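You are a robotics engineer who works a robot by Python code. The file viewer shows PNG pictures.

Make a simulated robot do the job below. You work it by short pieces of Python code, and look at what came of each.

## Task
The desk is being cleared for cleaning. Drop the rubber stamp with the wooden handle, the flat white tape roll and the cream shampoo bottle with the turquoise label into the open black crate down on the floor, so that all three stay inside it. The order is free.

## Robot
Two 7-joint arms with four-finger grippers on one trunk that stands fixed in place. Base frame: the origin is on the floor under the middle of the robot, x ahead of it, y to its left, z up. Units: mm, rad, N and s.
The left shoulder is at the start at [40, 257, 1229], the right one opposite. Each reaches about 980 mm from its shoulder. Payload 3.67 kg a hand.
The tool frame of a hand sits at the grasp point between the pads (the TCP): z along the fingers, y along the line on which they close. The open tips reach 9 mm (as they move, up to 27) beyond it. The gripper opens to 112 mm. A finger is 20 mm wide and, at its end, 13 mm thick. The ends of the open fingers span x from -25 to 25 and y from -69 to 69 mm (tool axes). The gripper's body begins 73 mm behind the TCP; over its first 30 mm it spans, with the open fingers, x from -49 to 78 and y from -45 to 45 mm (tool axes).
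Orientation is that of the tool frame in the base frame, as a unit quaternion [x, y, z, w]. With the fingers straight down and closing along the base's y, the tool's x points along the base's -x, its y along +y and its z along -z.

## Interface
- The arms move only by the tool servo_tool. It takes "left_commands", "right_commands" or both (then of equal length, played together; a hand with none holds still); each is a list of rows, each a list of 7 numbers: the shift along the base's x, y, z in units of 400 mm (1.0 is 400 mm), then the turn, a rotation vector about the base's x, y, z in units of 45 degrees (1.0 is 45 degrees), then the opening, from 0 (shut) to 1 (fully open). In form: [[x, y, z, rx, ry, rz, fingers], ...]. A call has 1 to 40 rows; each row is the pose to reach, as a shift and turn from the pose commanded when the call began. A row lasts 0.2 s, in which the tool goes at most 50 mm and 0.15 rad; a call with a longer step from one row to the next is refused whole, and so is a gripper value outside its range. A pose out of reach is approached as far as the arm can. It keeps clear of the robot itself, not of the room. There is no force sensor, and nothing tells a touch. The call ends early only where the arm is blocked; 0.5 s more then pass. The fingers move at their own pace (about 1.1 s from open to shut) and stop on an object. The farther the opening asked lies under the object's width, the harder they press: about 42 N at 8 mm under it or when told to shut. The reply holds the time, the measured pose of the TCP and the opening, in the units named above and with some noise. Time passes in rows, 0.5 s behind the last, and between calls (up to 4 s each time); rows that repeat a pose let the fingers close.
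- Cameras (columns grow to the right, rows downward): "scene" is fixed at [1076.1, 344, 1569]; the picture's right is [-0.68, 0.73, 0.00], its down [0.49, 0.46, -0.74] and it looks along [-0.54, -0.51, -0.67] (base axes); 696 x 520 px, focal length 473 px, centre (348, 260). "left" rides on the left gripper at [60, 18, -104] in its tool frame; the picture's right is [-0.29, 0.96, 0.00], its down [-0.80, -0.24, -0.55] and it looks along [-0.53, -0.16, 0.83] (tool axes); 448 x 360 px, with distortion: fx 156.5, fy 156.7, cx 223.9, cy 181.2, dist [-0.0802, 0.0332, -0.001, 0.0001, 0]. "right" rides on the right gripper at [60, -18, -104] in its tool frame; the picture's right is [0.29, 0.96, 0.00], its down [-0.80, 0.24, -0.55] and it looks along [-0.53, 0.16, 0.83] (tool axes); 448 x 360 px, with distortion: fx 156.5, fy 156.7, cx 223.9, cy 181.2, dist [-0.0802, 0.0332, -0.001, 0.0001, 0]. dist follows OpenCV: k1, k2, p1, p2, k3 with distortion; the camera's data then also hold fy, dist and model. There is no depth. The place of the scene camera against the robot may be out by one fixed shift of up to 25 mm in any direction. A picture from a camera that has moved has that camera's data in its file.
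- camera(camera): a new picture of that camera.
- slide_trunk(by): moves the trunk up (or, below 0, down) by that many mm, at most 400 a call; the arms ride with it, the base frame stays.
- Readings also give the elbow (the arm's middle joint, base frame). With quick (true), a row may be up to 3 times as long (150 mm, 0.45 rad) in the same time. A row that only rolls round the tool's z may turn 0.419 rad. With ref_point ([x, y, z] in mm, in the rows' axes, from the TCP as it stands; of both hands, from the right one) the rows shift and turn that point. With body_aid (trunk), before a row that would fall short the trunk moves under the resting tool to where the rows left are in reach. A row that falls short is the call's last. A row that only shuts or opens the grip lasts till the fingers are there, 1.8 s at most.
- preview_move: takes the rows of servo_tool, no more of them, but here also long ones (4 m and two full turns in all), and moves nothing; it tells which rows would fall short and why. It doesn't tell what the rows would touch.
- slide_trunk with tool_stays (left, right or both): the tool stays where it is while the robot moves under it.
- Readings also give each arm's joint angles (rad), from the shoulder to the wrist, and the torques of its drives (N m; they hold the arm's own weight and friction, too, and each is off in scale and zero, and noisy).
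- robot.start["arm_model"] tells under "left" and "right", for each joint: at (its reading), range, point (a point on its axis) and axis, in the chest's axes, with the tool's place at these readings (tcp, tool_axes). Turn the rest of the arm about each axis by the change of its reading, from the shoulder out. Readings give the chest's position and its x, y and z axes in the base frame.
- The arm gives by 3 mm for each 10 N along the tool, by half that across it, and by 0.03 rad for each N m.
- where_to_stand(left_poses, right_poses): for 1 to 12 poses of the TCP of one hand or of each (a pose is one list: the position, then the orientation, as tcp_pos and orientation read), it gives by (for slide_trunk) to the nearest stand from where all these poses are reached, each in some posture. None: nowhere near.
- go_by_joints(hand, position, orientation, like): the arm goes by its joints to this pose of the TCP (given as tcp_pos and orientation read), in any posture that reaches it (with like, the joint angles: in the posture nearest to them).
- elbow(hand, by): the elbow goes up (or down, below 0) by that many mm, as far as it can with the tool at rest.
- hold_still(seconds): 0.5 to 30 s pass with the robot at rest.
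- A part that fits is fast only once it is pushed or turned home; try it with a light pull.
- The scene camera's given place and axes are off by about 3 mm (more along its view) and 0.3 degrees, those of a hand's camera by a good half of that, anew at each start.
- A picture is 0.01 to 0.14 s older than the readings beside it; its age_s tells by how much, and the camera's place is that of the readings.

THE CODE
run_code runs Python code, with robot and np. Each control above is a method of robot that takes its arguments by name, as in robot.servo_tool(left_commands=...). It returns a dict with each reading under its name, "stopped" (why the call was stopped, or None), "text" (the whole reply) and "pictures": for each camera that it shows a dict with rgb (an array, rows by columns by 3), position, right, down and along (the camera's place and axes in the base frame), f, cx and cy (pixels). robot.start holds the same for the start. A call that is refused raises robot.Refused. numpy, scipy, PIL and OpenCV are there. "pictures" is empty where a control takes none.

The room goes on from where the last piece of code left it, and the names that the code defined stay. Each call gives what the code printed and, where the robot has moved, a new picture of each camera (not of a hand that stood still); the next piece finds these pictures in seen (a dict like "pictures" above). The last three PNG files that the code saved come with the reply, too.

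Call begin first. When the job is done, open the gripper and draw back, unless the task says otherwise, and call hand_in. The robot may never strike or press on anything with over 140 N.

Request:
begin()

```text
The code runs in /workdir/runs/start0.
clock: 0.0
left_tcp_pos: [430.0, -26.6, 1174.7]
left_orientation: [-0.001, 1.0, 0.0, 0.0]
left_opening: 112.1
left_joint angles: [1.824, 0.398, -1.408, 1.847, -1.272, 1.751, -1.646]
left_joint torques: [30.45, 2.59, 12.57, -3.44, 0.23, 0.27, -0.01]
left_elbow: [366.6, 361.0, 1318.5]
right_tcp_pos: [330.9, -431.4, 1220.5]
right_orientation: [-0.001, 1.0, 0.002, -0.001]
right_opening: 112.0
right_joint angles: [0.819, 1.939, -0.328, 2.21, 2.094, -1.813, 0.497]
right_joint torques: [6.06, 10.82, 9.35, -5.37, -0.01, 0.02, 0.05]
right_elbow: [-24.6, -588.2, 1331.4]
trunk travel left (down, up): [-350.0, 164.0]
chest position: [2.9, -1.9, 1228.7]
chest axes: [[1.0, 0.0002, -0.0033], [-0.0002, 1.0, 0.0018], [0.0033, -0.0018, 1.0]]
at 0 s; pictures: scene, right, left
```

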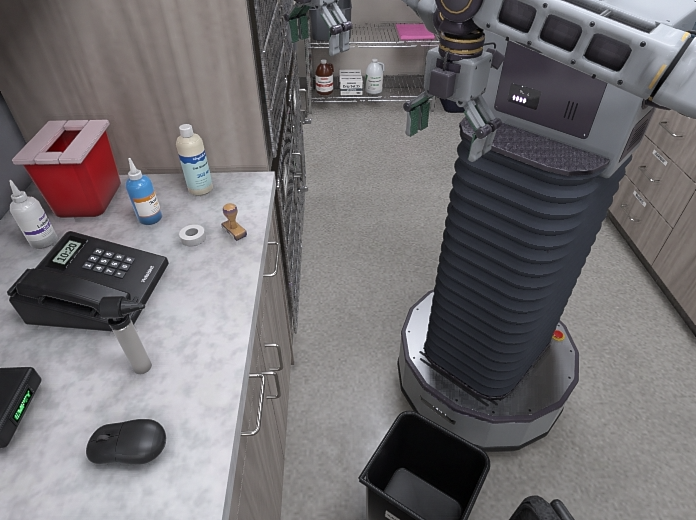

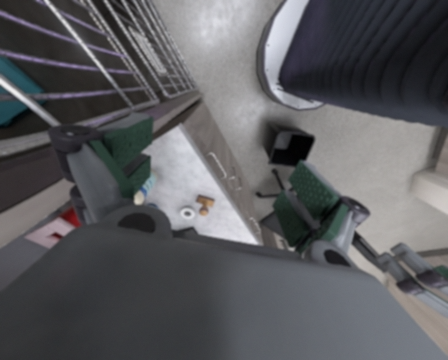

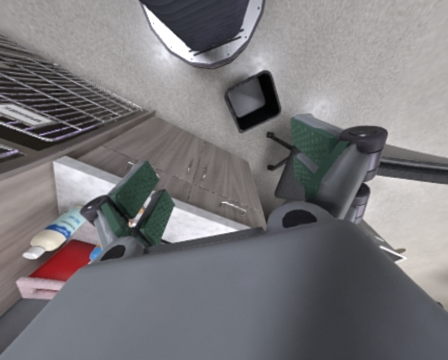

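```python
import json
from PIL import Image
S=robot.start
print(S.keys())
for k,v in S.items():
    if k not in('pictures',): print(k, v)
for c,p in S['pictures'].items():
    print(c,{k:v for k,v in p.items() if k!='rgb'})
im=Image.fromarray(S['pictures']['scene']['rgb'])
im.resize((1392,1040),Image.LANCZOS).save('s.png')
im.crop((100,100,320,290)).resize((1100,950),Image.LANCZOS).save('s2.png')
Image.fromarray(S['pictures']['right']['rgb']).resize((1344,1080),Image.LANCZOS).save('r.png')
```

```text
dict_keys(['stopped', 'text', 'clock', 'left_tcp_pos', 'left_orientation', 'left_opening', 'left_joint angles', 'left_joint torques', 'left_elbow', 'right_tcp_pos', 'right_orientation', 'right_opening', 'right_joint angles', 'right_joint torques', 'right_elbow', 'trunk travel left (down, up)', 'chest position', 'chest axes', 'pictures', 'arm_model'])
stopped None
text clock: 0.0
left_tcp_pos: [430.0, -26.6, 1174.7]
left_orientation: [-0.001, 1.0, 0.0, 0.0]
left_opening: 112.1
left_joint angles: [1.824, 0.398, -1.408, 1.847, -1.272, 1.751, -1.646]
left_joint torques: [30.45, 2.59, 12.57, -3.44, 0.23, 0.27, -0.01]
left_elbow: [366.6, 361.0, 1318.5]
right_tcp_pos: [330.9, -431.4, 1220.5]
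right_orientation: [-0.001, 1.0, 0.002, -0.001]
right_opening: 112.0
right_joint angles: [0.819, 1.939, -0.328, 2.21, 2.094, -1.813, 0.497]
right_joint torques: [6.06, 10.82, 9.35, -5.37, -0.01, 0.02, 0.05]
right_elbow: [-24.6, -588.2, 1331.4]
trunk travel left (down, up): [-350.0, 164.0]
chest position: [2.9, -1.9, 1228.7]
chest axes: [[1.0, 0.0002, -0.0033], [-0.0002, 1.0, 0.0018], [0.0033, -0.0018, 1.0]]
clock 0.0
left_tcp_pos [430.0, -26.6, 1174.7]
left_orientation [-0.001, 1.0, 0.0, 0.0]
left_opening 112.1
left_joint angles [1.824, 0.398, -1.408, 1.847, -1.272, 1.751, -1.646]
left_joint torques [30.45, 2.59, 12.57, -3.44, 0.23, 0.27, -0.01]
left_elbow [366.6, 361.0, 1318.5]
right_tcp_pos [330.9, -431.4, 1220.5]
right_orientation [-0.001, 1.0, 0.002, -0.001]
right_opening 112.0
right_joint angles [0.819, 1.939, -0.328, 2.21, 2.094, -1.813, 0.497]
right_joint torques [6.06, 10.82, 9.35, -5.37, -0.01, 0.02, 0.05]
right_elbow [-24.6, -588.2, 1331.4]
trunk travel left (down, up) [-350.0, 164.0]
chest position [2.9, -1.9, 1228.7]
chest axes [[1.0, 0.0002, -0.0033], [-0.0002, 1.0, 0.0018], [0.0033, -0.0018, 1.0]]
arm_model {'left': {'at': [1.82457, 0.39776, -1.40883, 1.84638, -1.27269, 1.74987, -1.64602], 'range': [[-1.15192, 2.96706], [-0.40143, 2.56563], [-2.56563, 2.56563], [0.03491, 2.51327], [-2.86234, 2.86234], [-2.00713, 2.00713], [-3.00197, 3.00197]], 'point': [[35.9, 183.3, 0.7], [35.9, 258.7, 0.6], [129.9, 299.6, 25.2], [360.0, 365.6, 91.0], [400.0, 244.3, 123.7], [420.0, -22.1, 173.0], [420.3, -22.3, 118.0]], 'axis': [[0.0, -1.0, 0.0018], [-0.2542, 0.0017, 0.9671], [-0.8917, -0.3877, -0.2337], [0.3113, -0.1503, -0.9383], [-0.0736, 0.9806, -0.1815], [0.9971, 0.0759, 0.0057], [-0.0059, 0.003, 1.0]], 'slides': [False, False, False, False, False, False, False], 'tcp':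 [421.3, -22.8, -48.5], 'tool_axes': [[-1.0, -0.0008, -0.0059], [-0.0008, 1.0, -0.003], [0.0059, -0.003, -1.0]]}, 'right': {'at': [0.81769, 1.93854, -0.32795, 2.20976, 2.09474, -1.8141, 0.49724], 'range': [[-1.15192, 2.96706], [-0.40143, 2.56563], [-2.56563, 2.56563], [0.03491, 2.51327], [-2.86234, 2.86234], [-2.00713, 2.00713], [-3.00197, 3.00197]], 'point': [[35.9, -178.9, 1.4], [35.9, -254.3, 1.5], [8.2, -352.7, 27.5], [-28.6, -585.9, 104.0], [90.1, -553.0, 151.1], [321.4, -426.9, 217.6], [321.7, -427.1, 162.6]], 'axis': [[0.0, -1.0, 0.0018], [-0.6815, -0.0013, -0.7318], [-0.2632, -0.9327, 0.2467], [-0.4269, 0.3419, 0.8372], [0.8514, 0.464, 0.2447], [0.4775, -0.8786, 0.0047], [0.0057, -0.0022, -1.0]], 'slides': [False, False, False, False, False, False, False], 'tcp': [322.7, -427.4, -3.9], 'tool_axes': [[-1.0, -0.0006, -0.0057], [-0.0006, 1.0, -0.0023], [0.0057, -0.0022, -1.0]]}}
scene {'position': array([1076.1,  344. , 1569. ]), 'right': array([-0.6819,  0.7315,  0.    ]), 'down': array([ 0.4884,  0.4553, -0.7444]), 'along': array([-0.5445, -0.5076, -0.6677]), 'f': 473.3, 'cx': 348.0, 'cy': 260.0, 'age_s': 0.125}
right {'position': array([ 269.8, -450.3, 1323.5]), 'right': array([-0.2879,  0.9577,  0.0015]), 'down': array([0.7976, 0.2389, 0.5538]), 'along': array([ 0.53  ,  0.1607, -0.8327]), 'f': 156.5, 'cx': 223.9, 'cy': 181.2, 'fy': 156.7, 'dist': array([-0.0802,  0.0332, -0.001 ,  0.0001,  0.    ]), 'model': 'radial', 'age_s': 0.114}
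left {'position': array([ 368. ,  -10.5, 1278.4]), 'right': array([ 0.2872,  0.9579, -0.001 ]), 'down': array([ 0.7975, -0.2385,  0.5542]), 'along': array([ 0.5306, -0.16  , -0.8324]), 'f': 156.5, 'cx': 223.9, 'cy': 181.2, 'fy': 156.7, 'dist': array([-0.0802,  0.0332, -0.001 ,  0.0001,  0.    ]), 'model': 'radial', 'age_s': 0.118}
at 0 s; pictures: s.png, s2.png, r.png
```

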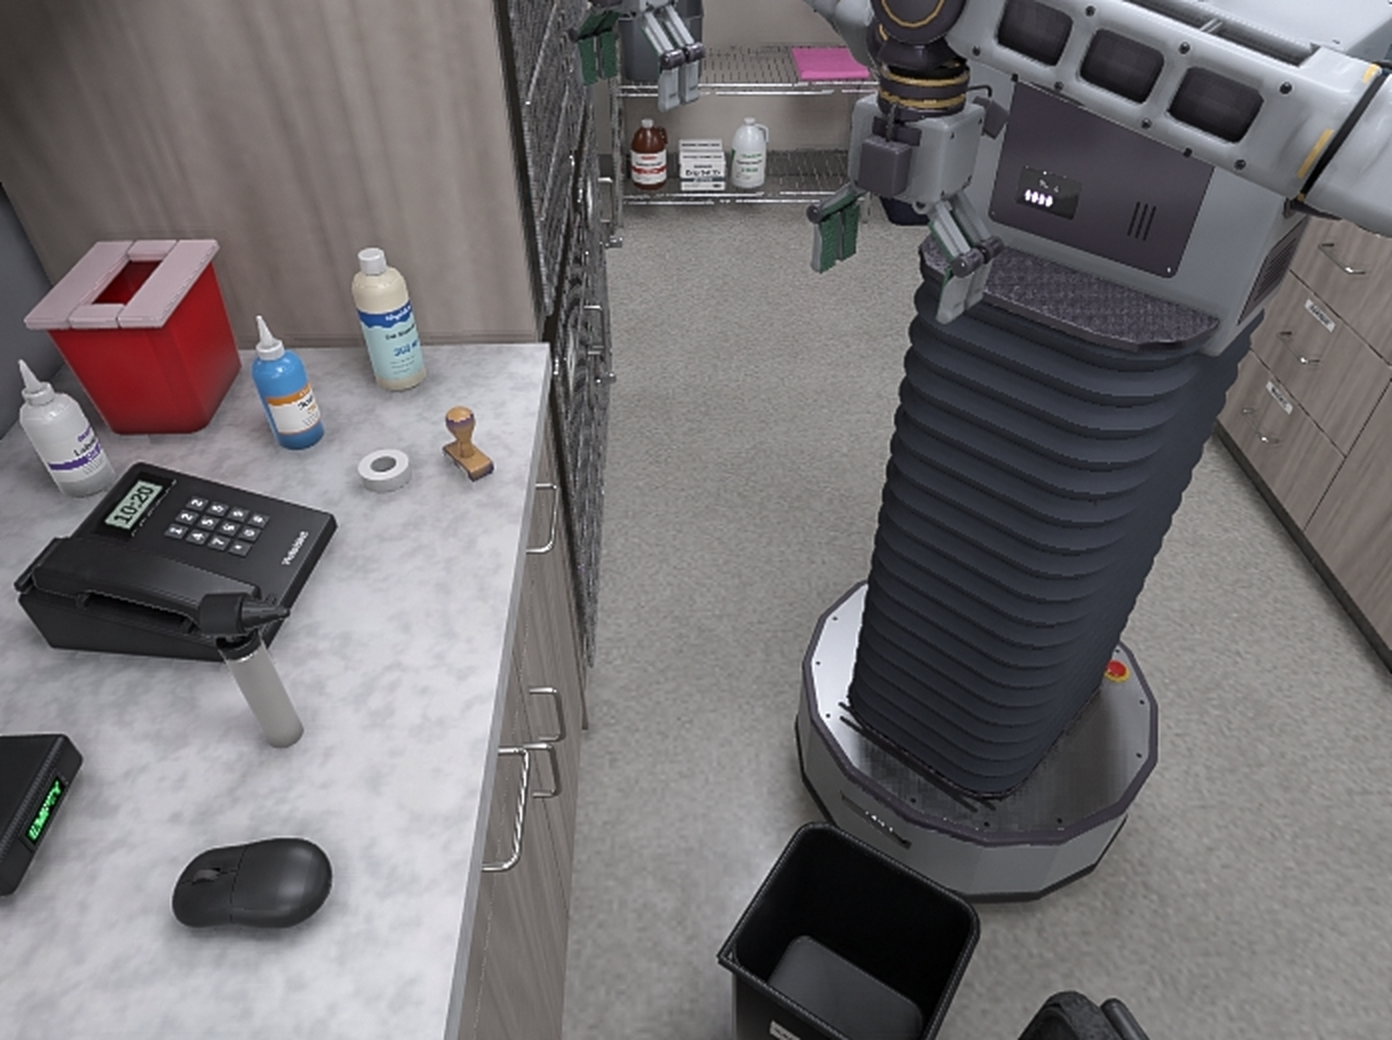

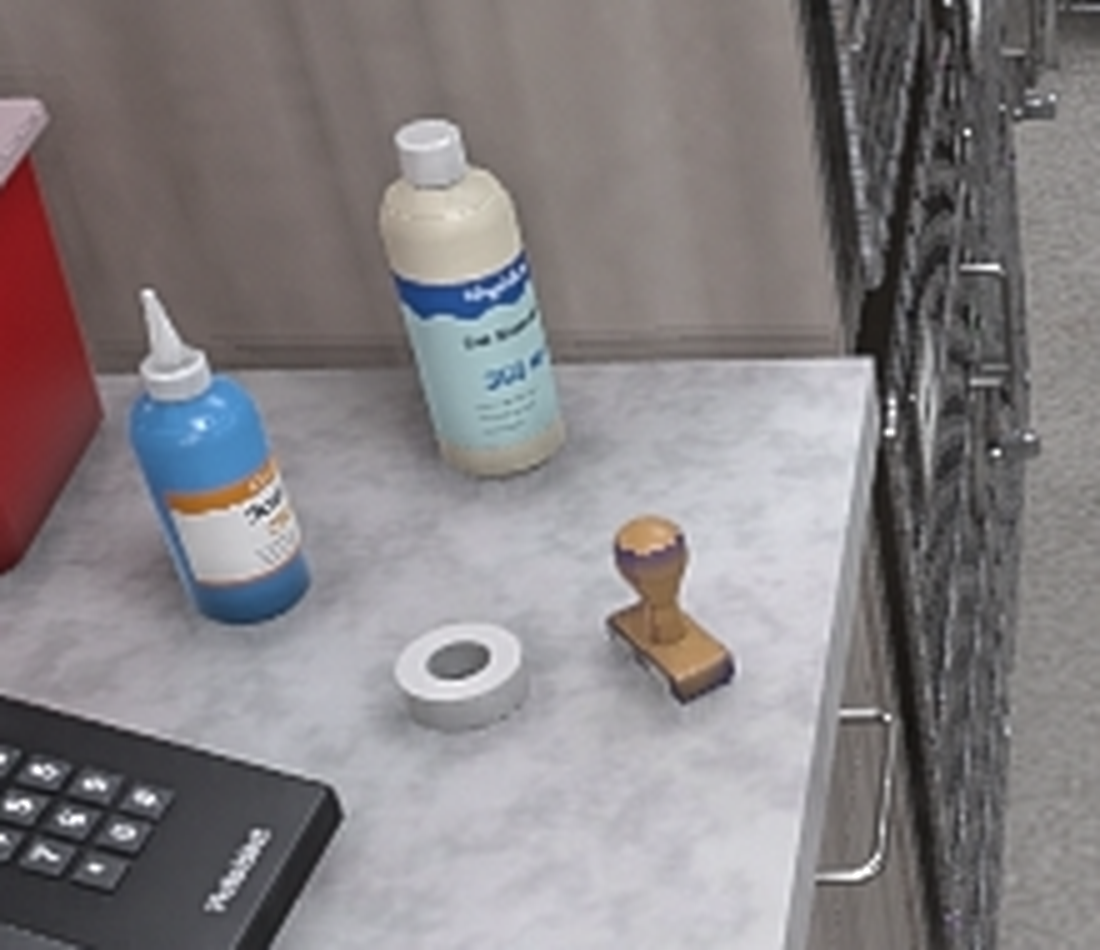

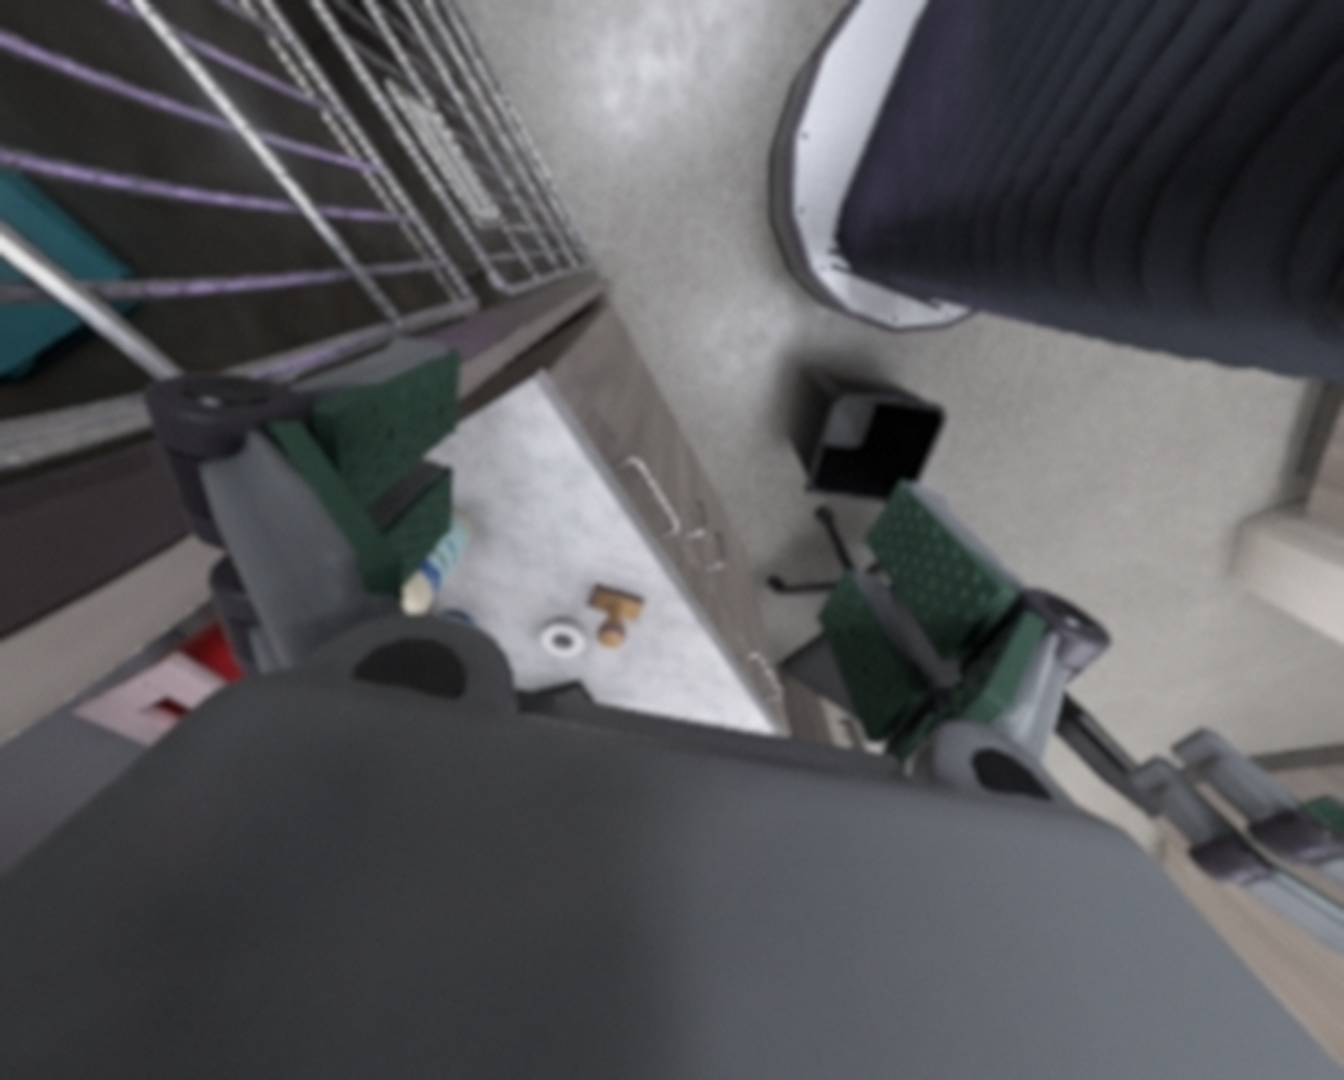

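```python
import cv2
from scipy.spatial.transform import Rotation as R
from PIL import ImageDraw
def ray(p,u,v):
    if 'dist' in p:
        K=np.array([[p['f'],0,p['cx']],[0,p['fy'],p['cy']],[0,0,1]])
        x,y=cv2.undistortPointsIter(np.array([[[u,v]]],float),K,np.array(p['dist']),None,None,(3,100,1e-9))[0,0]
    else:
        x=(u-p['cx'])/p['f'];y=(v-p['cy'])/p['f']
    d=x*np.array(p['right'])+y*np.array(p['down'])+np.array(p['along'])
    return np.array(p['position'],float),d/np.linalg.norm(d)
def proj(p,X):
    d=np.array(X,float)-p['position']
    x,y,z=d@p['right'],d@p['down'],d@p['along']
    x/=z;y/=z
    if 'dist' in p:
        k1,k2,p1,p2,k3=p['dist'];r2=x*x+y*y;s=1+k1*r2+k2*r2*r2+k3*r2**3
        x,y=x*s+2*p1*x*y+p2*(r2+2*x*x),y*s+p1*(r2+2*y*y)+2*p2*x*y
    return np.array([p['cx']+p['f']*x,p['cy']+p.get('fy',p['f'])*y])
def tri(*obs):
    A=np.zeros((3,3));b=np.zeros(3);rs=[]
    for p,u,v in obs:
        o,d=ray(p,u,v);M=np.eye(3)-np.outer(d,d);A+=M;b+=M@o;rs.append((o,M))
    X=np.linalg.solve(A,b)
    return X.round(1),[round(float(np.linalg.norm(M@(X-o))),1) for o,M in rs]
def onz(p,u,v,z):
    o,d=ray(p,u,v);return (o+d*(z-o[2])/d[2]).round(1)
P0=S['pictures'];sc=P0['scene'];r0=P0['right'];l0=P0['left']
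print('knob',tri((sc,230,209.5),(r0,612/3-.33,634/3-.33)))
print('tape',tri((sc,191.5,232),(r0,562/3-.33,639/3-.33)))
print('corner',tri((sc,274,171.5),(r0,541/3,372/3),(l0,55,160)))
print('corner',tri((sc,274,171.5),(r0,541/3,372/3)))
print('cap',tri((sc,185.5,127),(l0,27,253)))
Image.fromarray(l0['rgb']).resize((1344,1080),Image.LANCZOS).save('l.png')
```

```text
knob (array([ 634. , -412.7,  960.9]), [5.2, 5.2])
tape (array([ 709. , -464.8,  912.9]), [5.9, 5.9])
corner (array([ 406.2, -537. ,  894.3]), [13.6, 7.0, 8.7])
corner (array([ 405. , -538.2,  901.6]), [9.4, 9.4])
cap (array([ 584.1, -629.8, 1056.1]), [8.4, 8.4])
at 0 s; pictures: l.png
```

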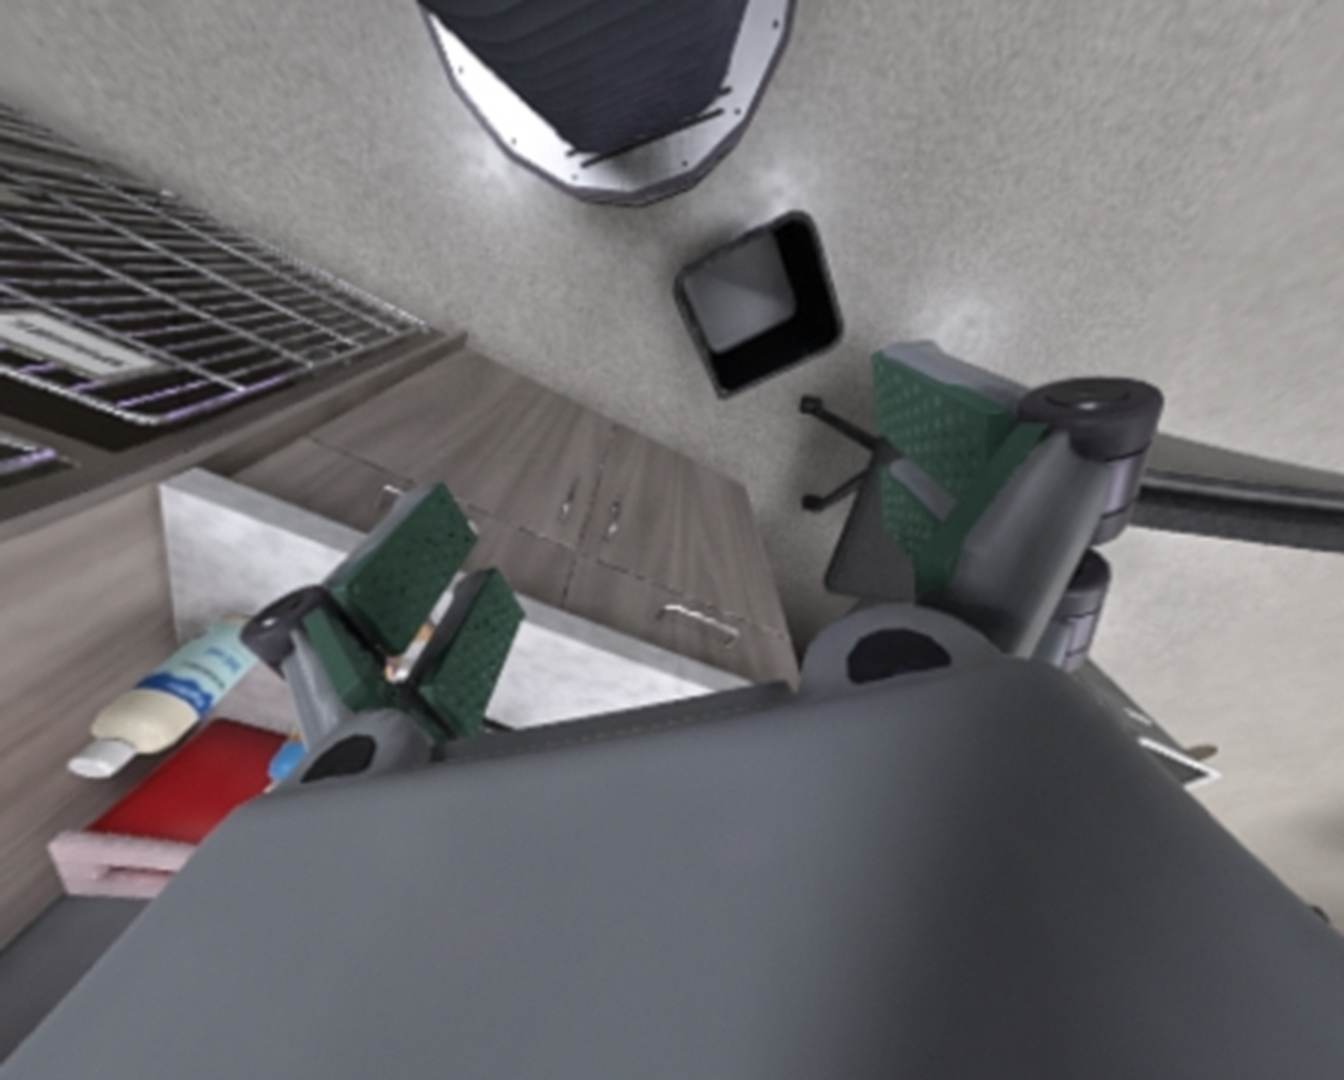

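```python
print('A',tri((sc,360.5,480),(l0,722/3,397/3),(r0,808/3,488/3)))
print('B',tri((sc,405.5,411.5),(l0,676/3,282/3),(r0,835/3,392/3)))
print('C',tri((sc,489,455),(l0,803/3,212/3),(r0,945/3,407/3)))
for z in (250,280,310):
    print(z,[onz(l0,u/3,v/3,z) for u,v in [(722,397),(676,282),(803,212),(845,335)]])
zt=895
for n,(u,v) in dict(corner=(274,171.5),edge=(222,519),back=(130,174),bottle=(200,187),blue=(149,216),stampbase=(234,230),tape=(192,237),phone=(167,262),phone2=(135,325),oto=(141,366),redR=(120,182),redF=(102,215)).items():
    print(n,onz(sc,u,v,zt))
```

```text
A (array([662.3,   6.5, 324.6]), [2.9, 0.5, 2.9])
B (array([433.1, -29.5, 324.6]), [3.7, 6.2, 5.7])
C (array([388.2, 212. , 333.9]), [5.0, 3.6, 3.5])
250 [array([685.8,   8.3, 250. ]), array([439.8, -24.4, 250. ]), array([393.9, 232.1, 250. ]), array([630.9, 283.6, 250. ])]
280 [array([676.5,   7.7, 280. ]), array([437.7, -24. , 280. ]), array([393.2, 225. , 280. ]), array([623.2, 275. , 280. ])]
310 [array([667.2,   7.2, 310. ]), array([435.6, -23.6, 310. ]), array([392.4, 217.9, 310. ]), array([615.6, 266.4, 310. ])]
corner [ 401.2 -557.8  895. ]
edge [1016.1   59.9  895. ]
back [ 672.1 -829.8  895. ]
bottle [ 580.4 -639.2  895. ]
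blue [ 734.7 -621.7  895. ]
stampbase [ 629.4 -430.1  895. ]
tape [ 709.5 -478.7  895. ]
phone [ 793.1 -445.1  895. ]
phone2 [ 926.8 -333.8  895. ]
oto [ 965.5 -242.1  895. ]
redR [ 709.4 -812.3  895. ]
redF [ 809.  -707.3  895. ]
at 0 s; pictures: none, as the robot has not moved
```

```python
last=dict(S)
def upd(r):
    global last
    for k,v in r.items():
        if k!='pictures': last[k]=v
    return r
def pose(h):
    return np.array(last[h+'_tcp_pos'],float),R.from_quat(last[h+'_orientation'])
grip={'left':1.0,'right':1.0}
cmd={h:pose(h) for h in('left','right')}
def rows_to(h,p=None,q=None,g=None,step=40,rstep=0.12,n=None):
    p0,q0=cmd[h]
    p=p0 if p is None else np.array(p,float); q=q0 if q is None else q
    rv=(q*q0.inv()).as_rotvec();d=p-p0
    if n is None: n=max(1,int(np.ceil(max(np.linalg.norm(d)/step,np.linalg.norm(rv)/rstep))))
    g=grip[h] if g is None else g
    return [list(d*t/400)+list(rv*t/(np.pi/4))+[g] for t in np.arange(1,n+1)/n],p,q,g
def brief(h):
    print(h,last[h+'_tcp_pos'],last[h+'_orientation'],'open',last[h+'_opening'],'elbow',last[h+'_elbow'],'J',last[h+'_joint angles'],'chest',last['chest position'],'stop',last['stopped'])
def move(h,p=None,q=None,g=None,step=40,rstep=0.12,n=None,**kw):
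    rows,p,q,g=rows_to(h,p,q,g,step,rstep,n)
    assert len(rows)<=40
    r=upd(robot.servo_tool(**{h+'_commands':rows},**kw));grip[h]=g
    pm,qm=pose(h)
    if r['stopped'] or np.linalg.norm(pm-p)>8 or (qm*q.inv()).magnitude()>0.05:
        print('!! off target',pm-p,(qm*q.inv()).magnitude(),r['text']);cmd[h]=(pm,qm)
    else: cmd[h]=(p,q)
    brief(h);return r
def prev(h,p=None,q=None,**kw):
    rows,p,q,g=rows_to(h,p,q,**kw)
    r=robot.preview_move(**{h+'_commands':rows});print(r['text']);return r
def sync(h): cmd[h]=pose(h)
def snap(c,name=None,s=3):
    p=robot.camera(camera=c)['pictures'][c]
    if name:
        im=Image.fromarray(p['rgb']);im.resize((im.width*s,im.height*s),Image.LANCZOS).save(name)
    return p
DOWN=R.from_quat([0,1,0,0])
def Rz(d): return R.from_euler('z',d,degrees=True)
def Rx(d): return R.from_euler('x',d,degrees=True)
def Ry(d): return R.from_euler('y',d,degrees=True)
prev('left',[430,80,1175],Rx(45)*DOWN)
move('left',[430,80,1175],Rx(45)*DOWN)
l1=snap('left','l.png')
```

```text
every row is in reach
left [426.6, 81.6, 1176.6] [-0.001, 0.924, 0.383, -0.002] open 112.1 elbow [299.6, 286.7, 1465.2] J [2.346, 0.166, -2.037, 1.808, -1.042, 1.948, -1.833] chest [2.6, -2.2, 1229.0] stop None
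at 3 s; pictures: scene, left, l.png
```

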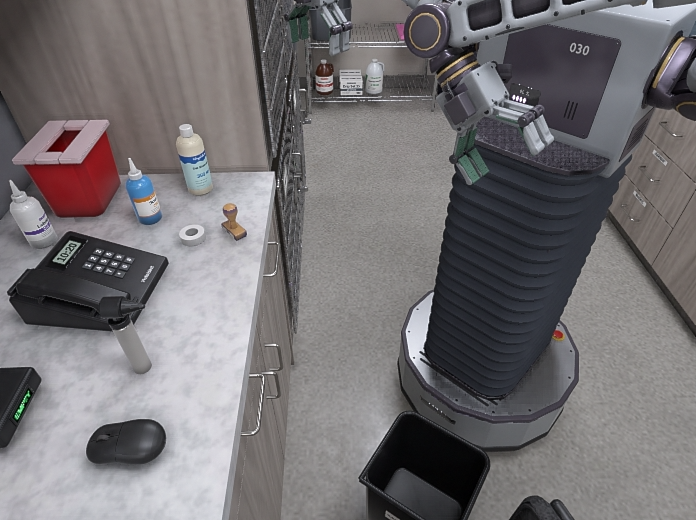

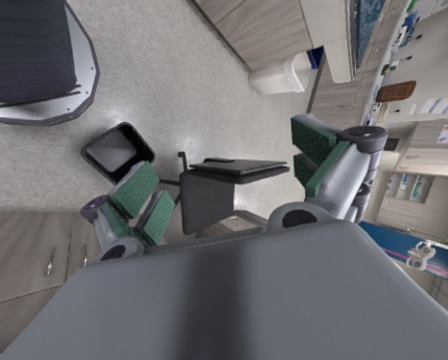

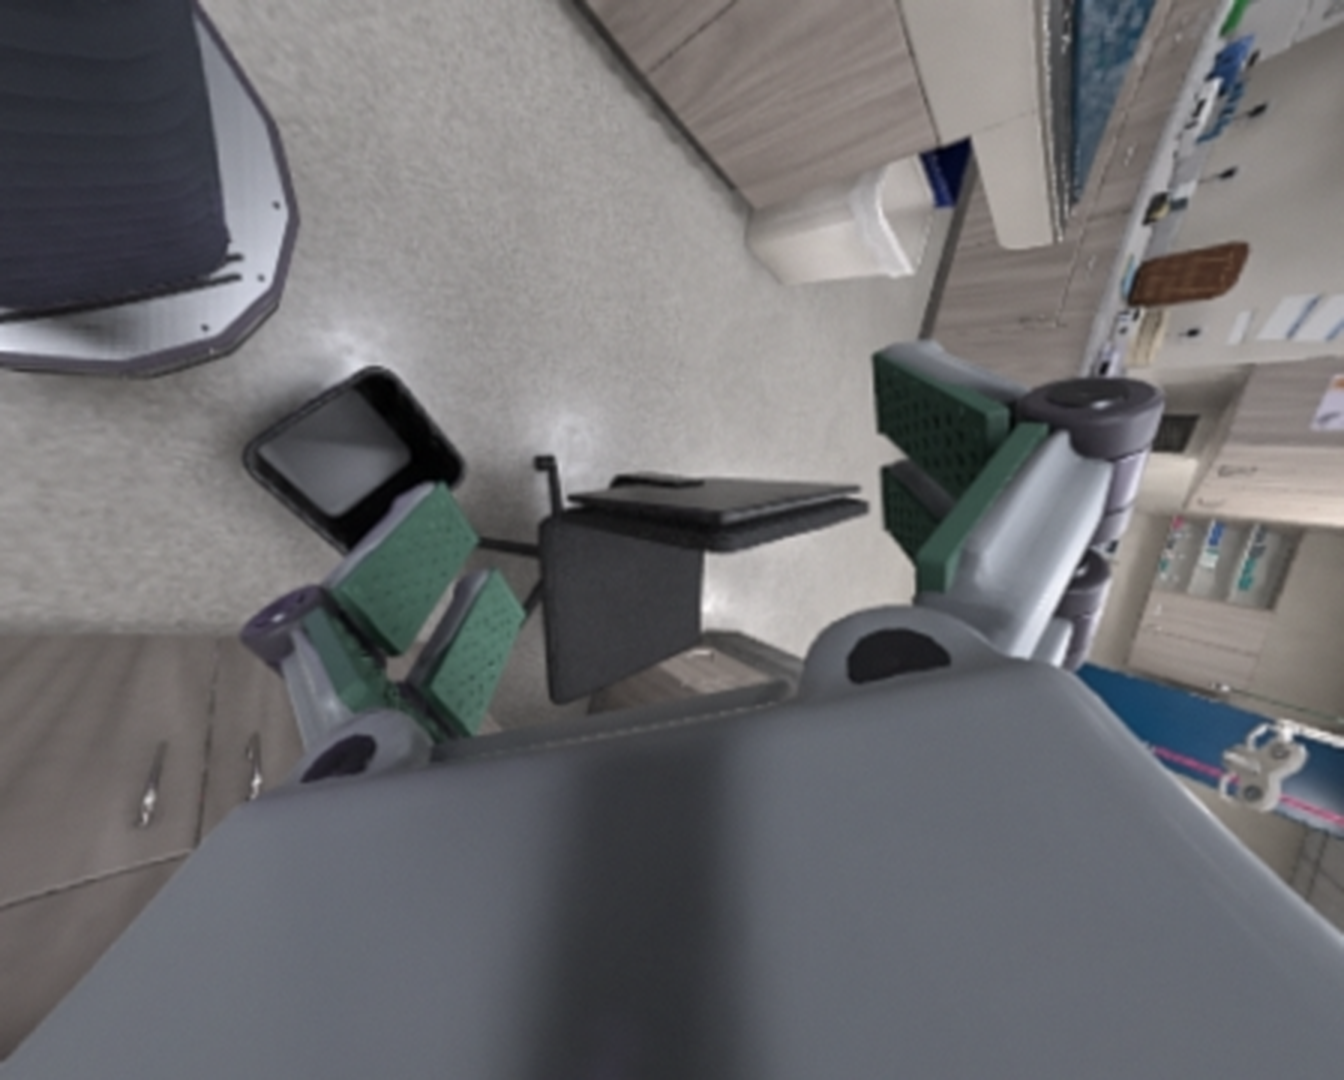

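```python
print('near top',tri((sc,540,500),(l1,720/3,522/3)))
print('near top',tri((l0,1145/3,480/3),(l1,720/3,522/3)))
for z in (800,850,900,950):
    print(z,onz(l1,720/3,522/3,z),onz(l1,860/3,490/3,z),onz(sc,540,500,z))
print('exam table foot',onz(l1,750/3,210/3,0),onz(l1,580/3,5/3,0))
print('exam top',[onz(l1,1070/3,220/3,z) for z in (800,900)],[onz(l1,1075/3,5/3,z) for z in (800,900)])
```

```text
near top (array([688.6, 362. , 869.9]), [5.7, 5.7])
near top (array([ 558.6,  225.9, 1032.7]), [3.3, 3.3])
800 [744.  430.2 800. ] [934.6 852.  800. ] [654.2 358.7 800. ]
850 [703.3 385.7 850. ] [873.2 761.8 850. ] [681.6 357.8 850. ]
900 [662.5 341.2 900. ] [811.9 671.7 900. ] [709.  356.8 900. ]
950 [621.8 296.8 950. ] [750.5 581.5 950. ] [736.5 355.9 950. ]
exam table foot [ 359.5 1713.3    0. ] [-182.8 1170.2    0. ]
exam top [array([ 744.7, 2655.6,  800. ]), array([ 663.1, 2084.6,  900. ])] [array([ 184.2, 2177.3,  800. ]), array([ 224. , 1709.8,  900. ])]
at 3 s; pictures: none, as the robot has not moved
```

```python
move('left',[400,300,1200],DOWN)
move('left',[300,470,1220],DOWN)
prev('right',[560,-400,1150],DOWN)
for a in (0,-45,45,-90):
    print(a,robot.where_to_stand(right_poses=[[634,-413,950]+list((Rz(a)*DOWN).as_quat()),[709,-465,905]+list((Rz(a)*DOWN).as_quat())])['text'])
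```

```text
left [397.1, 302.1, 1201.2] [0.002, 1.0, -0.004, 0.001] open 112.1 elbow [123.5, 584.1, 1327.1] J [2.541, 1.278, -2.072, 2.18, -1.107, 1.775, -2.262] chest [2.7, 1.0, 1228.7] stop None
!! off target [ 49.7 -87.8  -8.5] 0.00692817551766212 clock: 6.6
left_tcp_pos: [349.7, 382.2, 1211.5]
left_orientation: [0.002, 1.0, -0.002, -0.002]
left_opening: 112.1
left_joint angles: [2.583, 1.555, -1.998, 2.232, -1.171, 2.012, -2.381]
left_joint torques: [11.6, -15.27, 9.82, -4.21, 0.28, 0.11, -0.06]
left_elbow: [68.4, 609.6, 1253.5]
left hand out of reach, approached as far as the arm can: row 3 (row 3: joint 6 at its end (1 is at the shoulder); short by 24.0 mm and 0.0 rad)
right_tcp_pos: [330.0, -429.1, 1220.2]
right_orientation: [-0.001, 1.0, 0.002, -0.001]
right_opening: 112.0
right_joint angles: [0.817, 1.937, -0.333, 2.208, 2.093, -1.812, 0.496]
right_joint torques: [5.8, 10.82, 9.39, -5.62, -0.06, 0.03, 0.02]
right_elbow: [-22.3, -583.8, 1333.9]
left joints allow a turn about the tool's z of: [0.524, -5.236]
trunk travel left (down, up): [-350.0, 164.0]
chest position: [3.6, 1.0, 1229.9]
chest axes: [[1.0, 0.0, -0.0022], [0.0, 1.0, 0.0], [0.0022, 0.0, 1.0]]
left [349.7, 382.2, 1211.5] [0.002, 1.0, -0.002, -0.002] open 112.1 elbow [68.4, 609.6, 1253.5] J [2.583, 1.555, -1.998, 2.232, -1.171, 2.012, -2.381] chest [3.6, 1.0, 1229.9] stop None
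every row is in reach
0 by: -100.0
-45 by: -100.0
45 by: -100.0
-90 by: -100.0
at 7 s; pictures: scene, left
```

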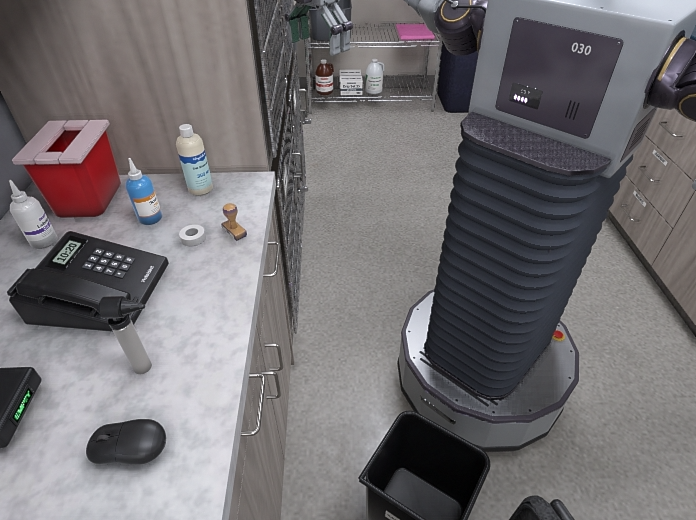

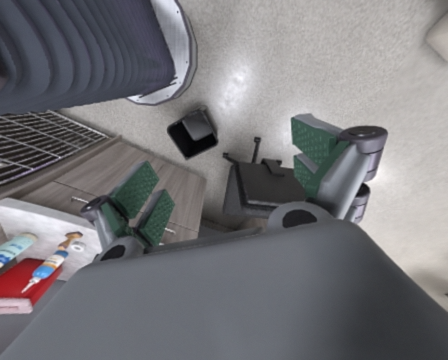

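```python
AM=S['arm_model']
def fk(h,J=None):
    m=AM[h];J=last[h+'_joint angles'] if J is None else J
    Rm=np.eye(3);t=np.zeros(3);pts=[]
    for a,p,ax,j in zip(m['at'],m['point'],m['axis'],J):
        p=np.array(p);ax=np.array(ax);ax=ax/np.linalg.norm(ax)
        pts.append(Rm@p+t)
        r=R.from_rotvec(ax*(j-a)).as_matrix()
        t=Rm@(p-r@p)+t;Rm=Rm@r
    pts.append(Rm@np.array(m['tcp'])+t)
    C=np.array(last['chest axes']).T
    return np.array(pts)@C.T+np.array(last['chest position'])
c0=np.array([403,-548.]);es=np.array([1,1])/2**.5;en=np.array([-1,1])/2**.5
def sn(p): 
    d=np.array(p)[:2]-c0;return np.array([d@es,d@en])
def clear(h='right'):
    P=fk(h);out=[]
    for a,b in((2,3),(3,5),(5,7)):
        m=1e9
        for t in np.linspace(0,1,20):
            s,n=sn(P[a]*(1-t)+P[b]*t);m=min(m,np.hypot(max(s,0),max(n,0)))
        out.append(round(m))
    print('axis dist to cabinet (upper, fore, hand):',out,'elbow sn',sn(P[3]).round(),'wrist',P[5].round())
print(fk('right').round());clear()
q=Rz(25)*Rx(-70)*DOWN
prev('left',[430,250,1280],q)
```

```text
[[  40. -178. 1231.]
 [  40. -253. 1231.]
 [  12. -352. 1257.]
 [ -24. -585. 1334.]
 [  95. -553. 1380.]
 [ 327. -427. 1445.]
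 [ 327. -427. 1390.]
 [ 327. -427. 1224.]]
axis dist to cabinet (upper, fore, hand): [276, 143, 143] elbow sn [-328.  276.] wrist [ 327. -427. 1445.]
every row is in reach
at 7 s; pictures: scene
```

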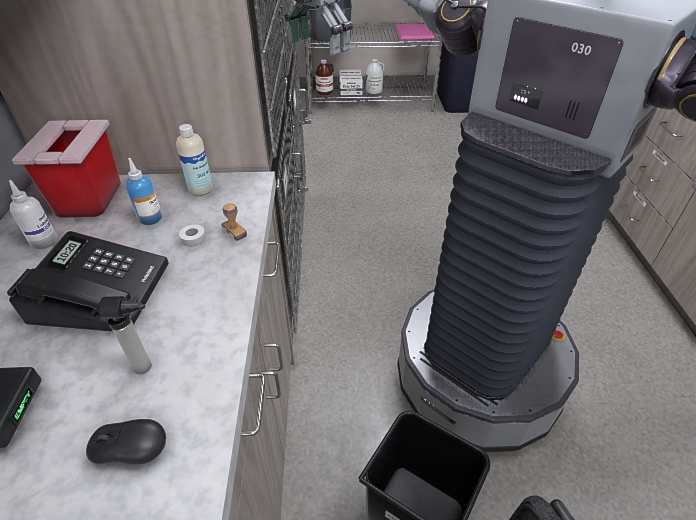

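```python
move('left',[430,250,1280],q);l2=snap('left','l.png')
```

```text
left [431.6, 250.5, 1281.6] [-0.181, 0.801, -0.557, 0.125] open 112.1 elbow [23.2, 605.0, 1176.7] J [2.543, 1.798, -2.079, 2.283, -0.78, 0.977, -2.171] chest [3.5, 0.3, 1227.7] stop None
at 9 s; pictures: scene, left, l.png
```

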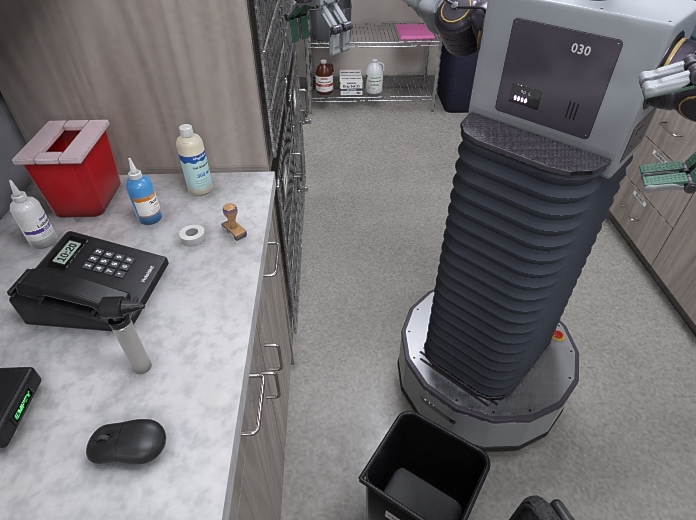

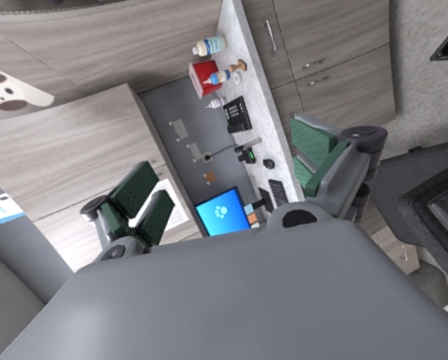

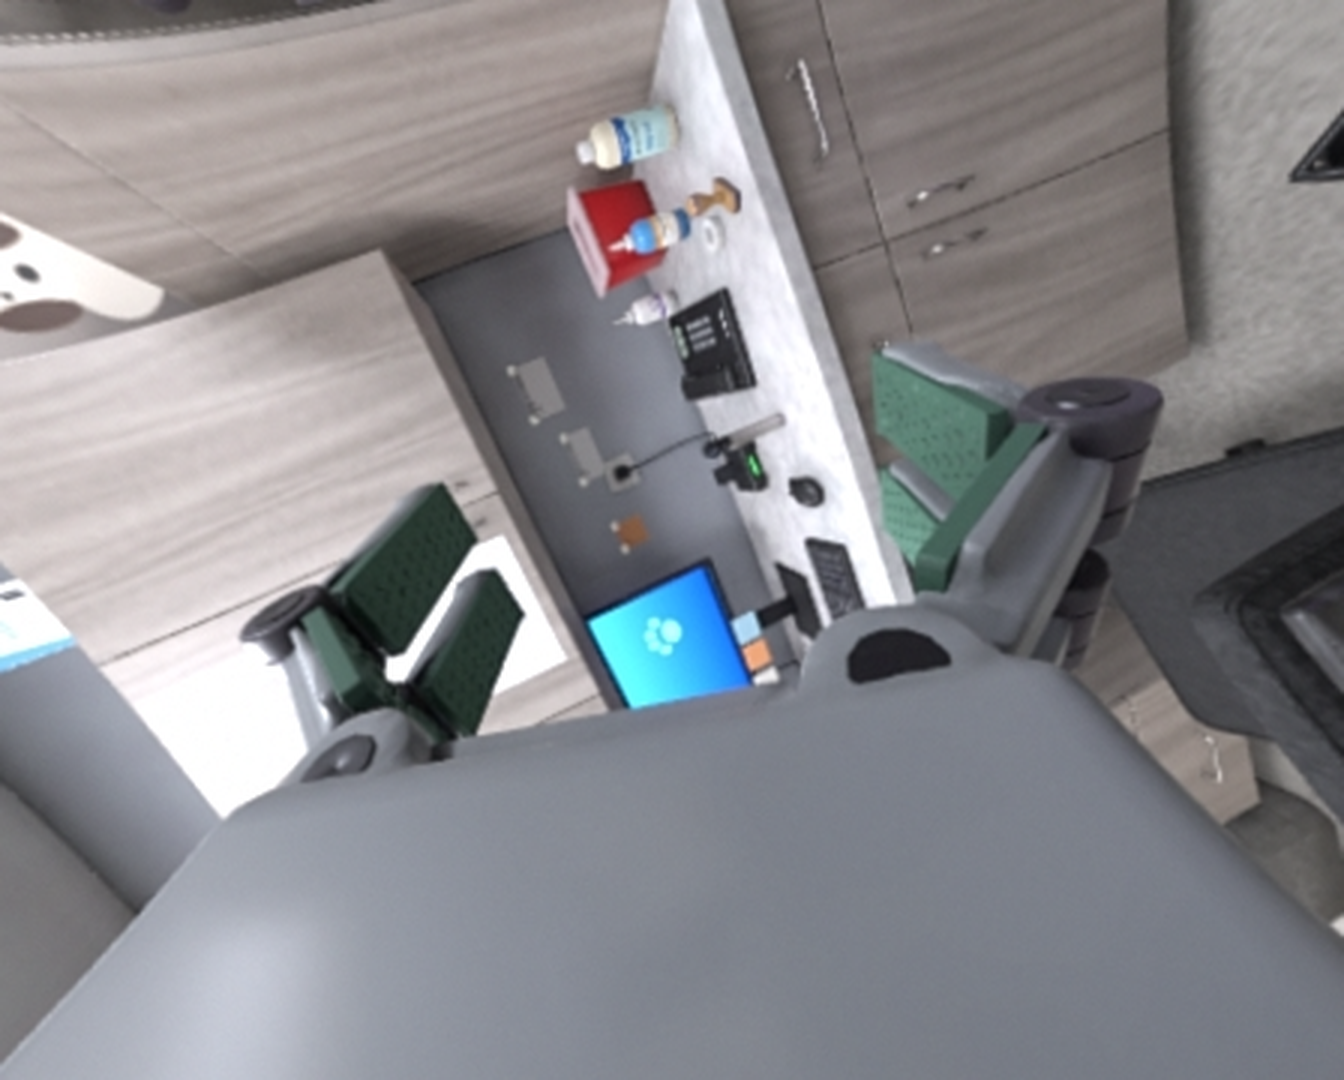

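```python
def onwall(p,u,v,s=0):
    o,d=ray(p,u,v);t=(s-sn(o)[0])/(d[:2]@es);X=o+t*d;return X.round(),sn(X).round()
print(onwall(l2,382/3,250/3),onwall(l2,415/3,283/3))
f=lambda u,v:(u/3-.33,v/3-.33)
print('knob',tri((sc,230,209.5),(r0,*f(612,634)),(l2,*f(694,204))), tri((r0,*f(612,634)),(l2,*f(694,204))))
print('tape',tri((sc,191.5,232),(r0,*f(562,639)),(l2,*f(708,234))), tri((r0,*f(562,639)),(l2,*f(708,234))))
print('cap',tri((sc,185.5,127),(l0,*f(85,768)),(l2,*f(580,153))),tri((l0,*f(85,768)),(l2,*f(580,153))))
print('bluetip',tri((sc,130,158),(l2,*f(610,247))))
move('left',[370,380,1220],DOWN)
```

```text
(array([ 713., -858., 1453.]), array([  -0., -439.])) (array([ 840., -985., 1441.]), array([  -0., -618.]))
knob (array([ 635.7, -411.8,  960. ]), [5.7, 5.1, 2.3]) (array([ 635.1, -409. ,  958. ]), [2.4, 2.4])
tape (array([ 710.3, -464.1,  912.5]), [6.1, 5.9, 1.9]) (array([ 709. , -461. ,  910.9]), [2.9, 2.9])
cap (array([ 590.3, -618.5, 1062.8]), [7.8, 7.5, 3.4]) (array([ 583.6, -593.7, 1066.4]), [4.1, 4.1])
bluetip (array([ 740. , -602. , 1054.9]), [4.7, 4.7])
left [369.4, 379.7, 1220.3] [-0.003, 1.0, 0.002, 0.002] open 112.1 elbow [81.4, 608.1, 1273.2] J [2.545, 1.492, -1.979, 2.18, -1.176, 1.983, -2.382] chest [2.8, -0.9, 1230.0] stop None
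at 12 s; pictures: scene, left
```

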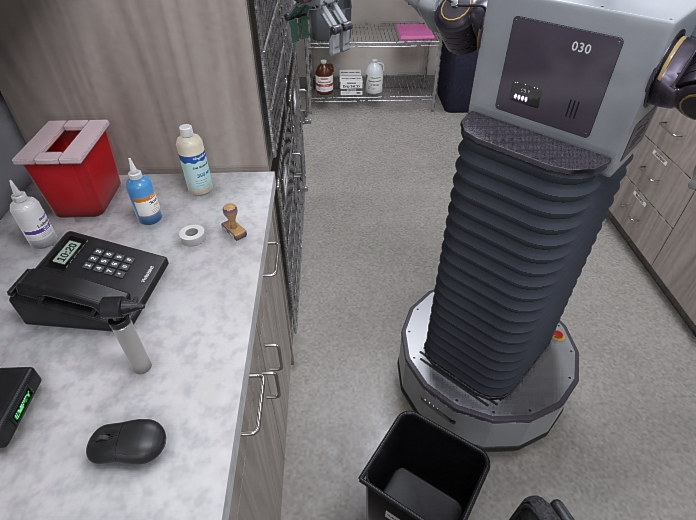

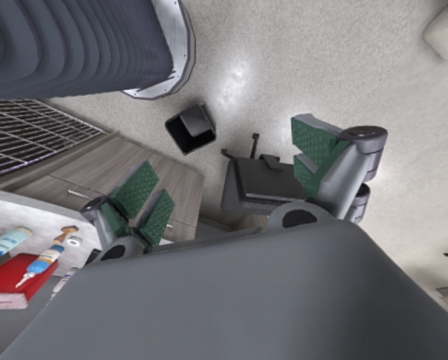

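```python
sync('right')
move('right',[450,-320,1190],DOWN);clear()
move('right',[560,-330,1130],DOWN);clear()
r1=snap('right','r.png')
```

```text
right [450.6, -320.6, 1191.5] [0.0, 1.0, -0.003, 0.001] open 112.0 elbow [102.7, -528.1, 1445.5] J [-0.159, 2.22, 0.403, 2.039, 2.222, -1.447, 0.613] chest [4.7, 0.4, 1228.5] stop None
axis dist to cabinet (upper, fore, hand): [226, 175, 233] elbow sn [-195.  226.] wrist [ 446. -317. 1415.]
right [558.1, -330.7, 1129.8] [0.0, 1.0, -0.003, 0.0] open 112.0 elbow [198.1, -498.4, 1435.1] J [-0.546, 2.347, 0.522, 1.744, 2.187, -1.321, 0.504] chest [5.1, 0.5, 1228.3] stop None
axis dist to cabinet (upper, fore, hand): [183, 136, 267] elbow sn [-105.  183.] wrist [ 555. -327. 1355.]
at 16 s; pictures: scene, right, r.png
```

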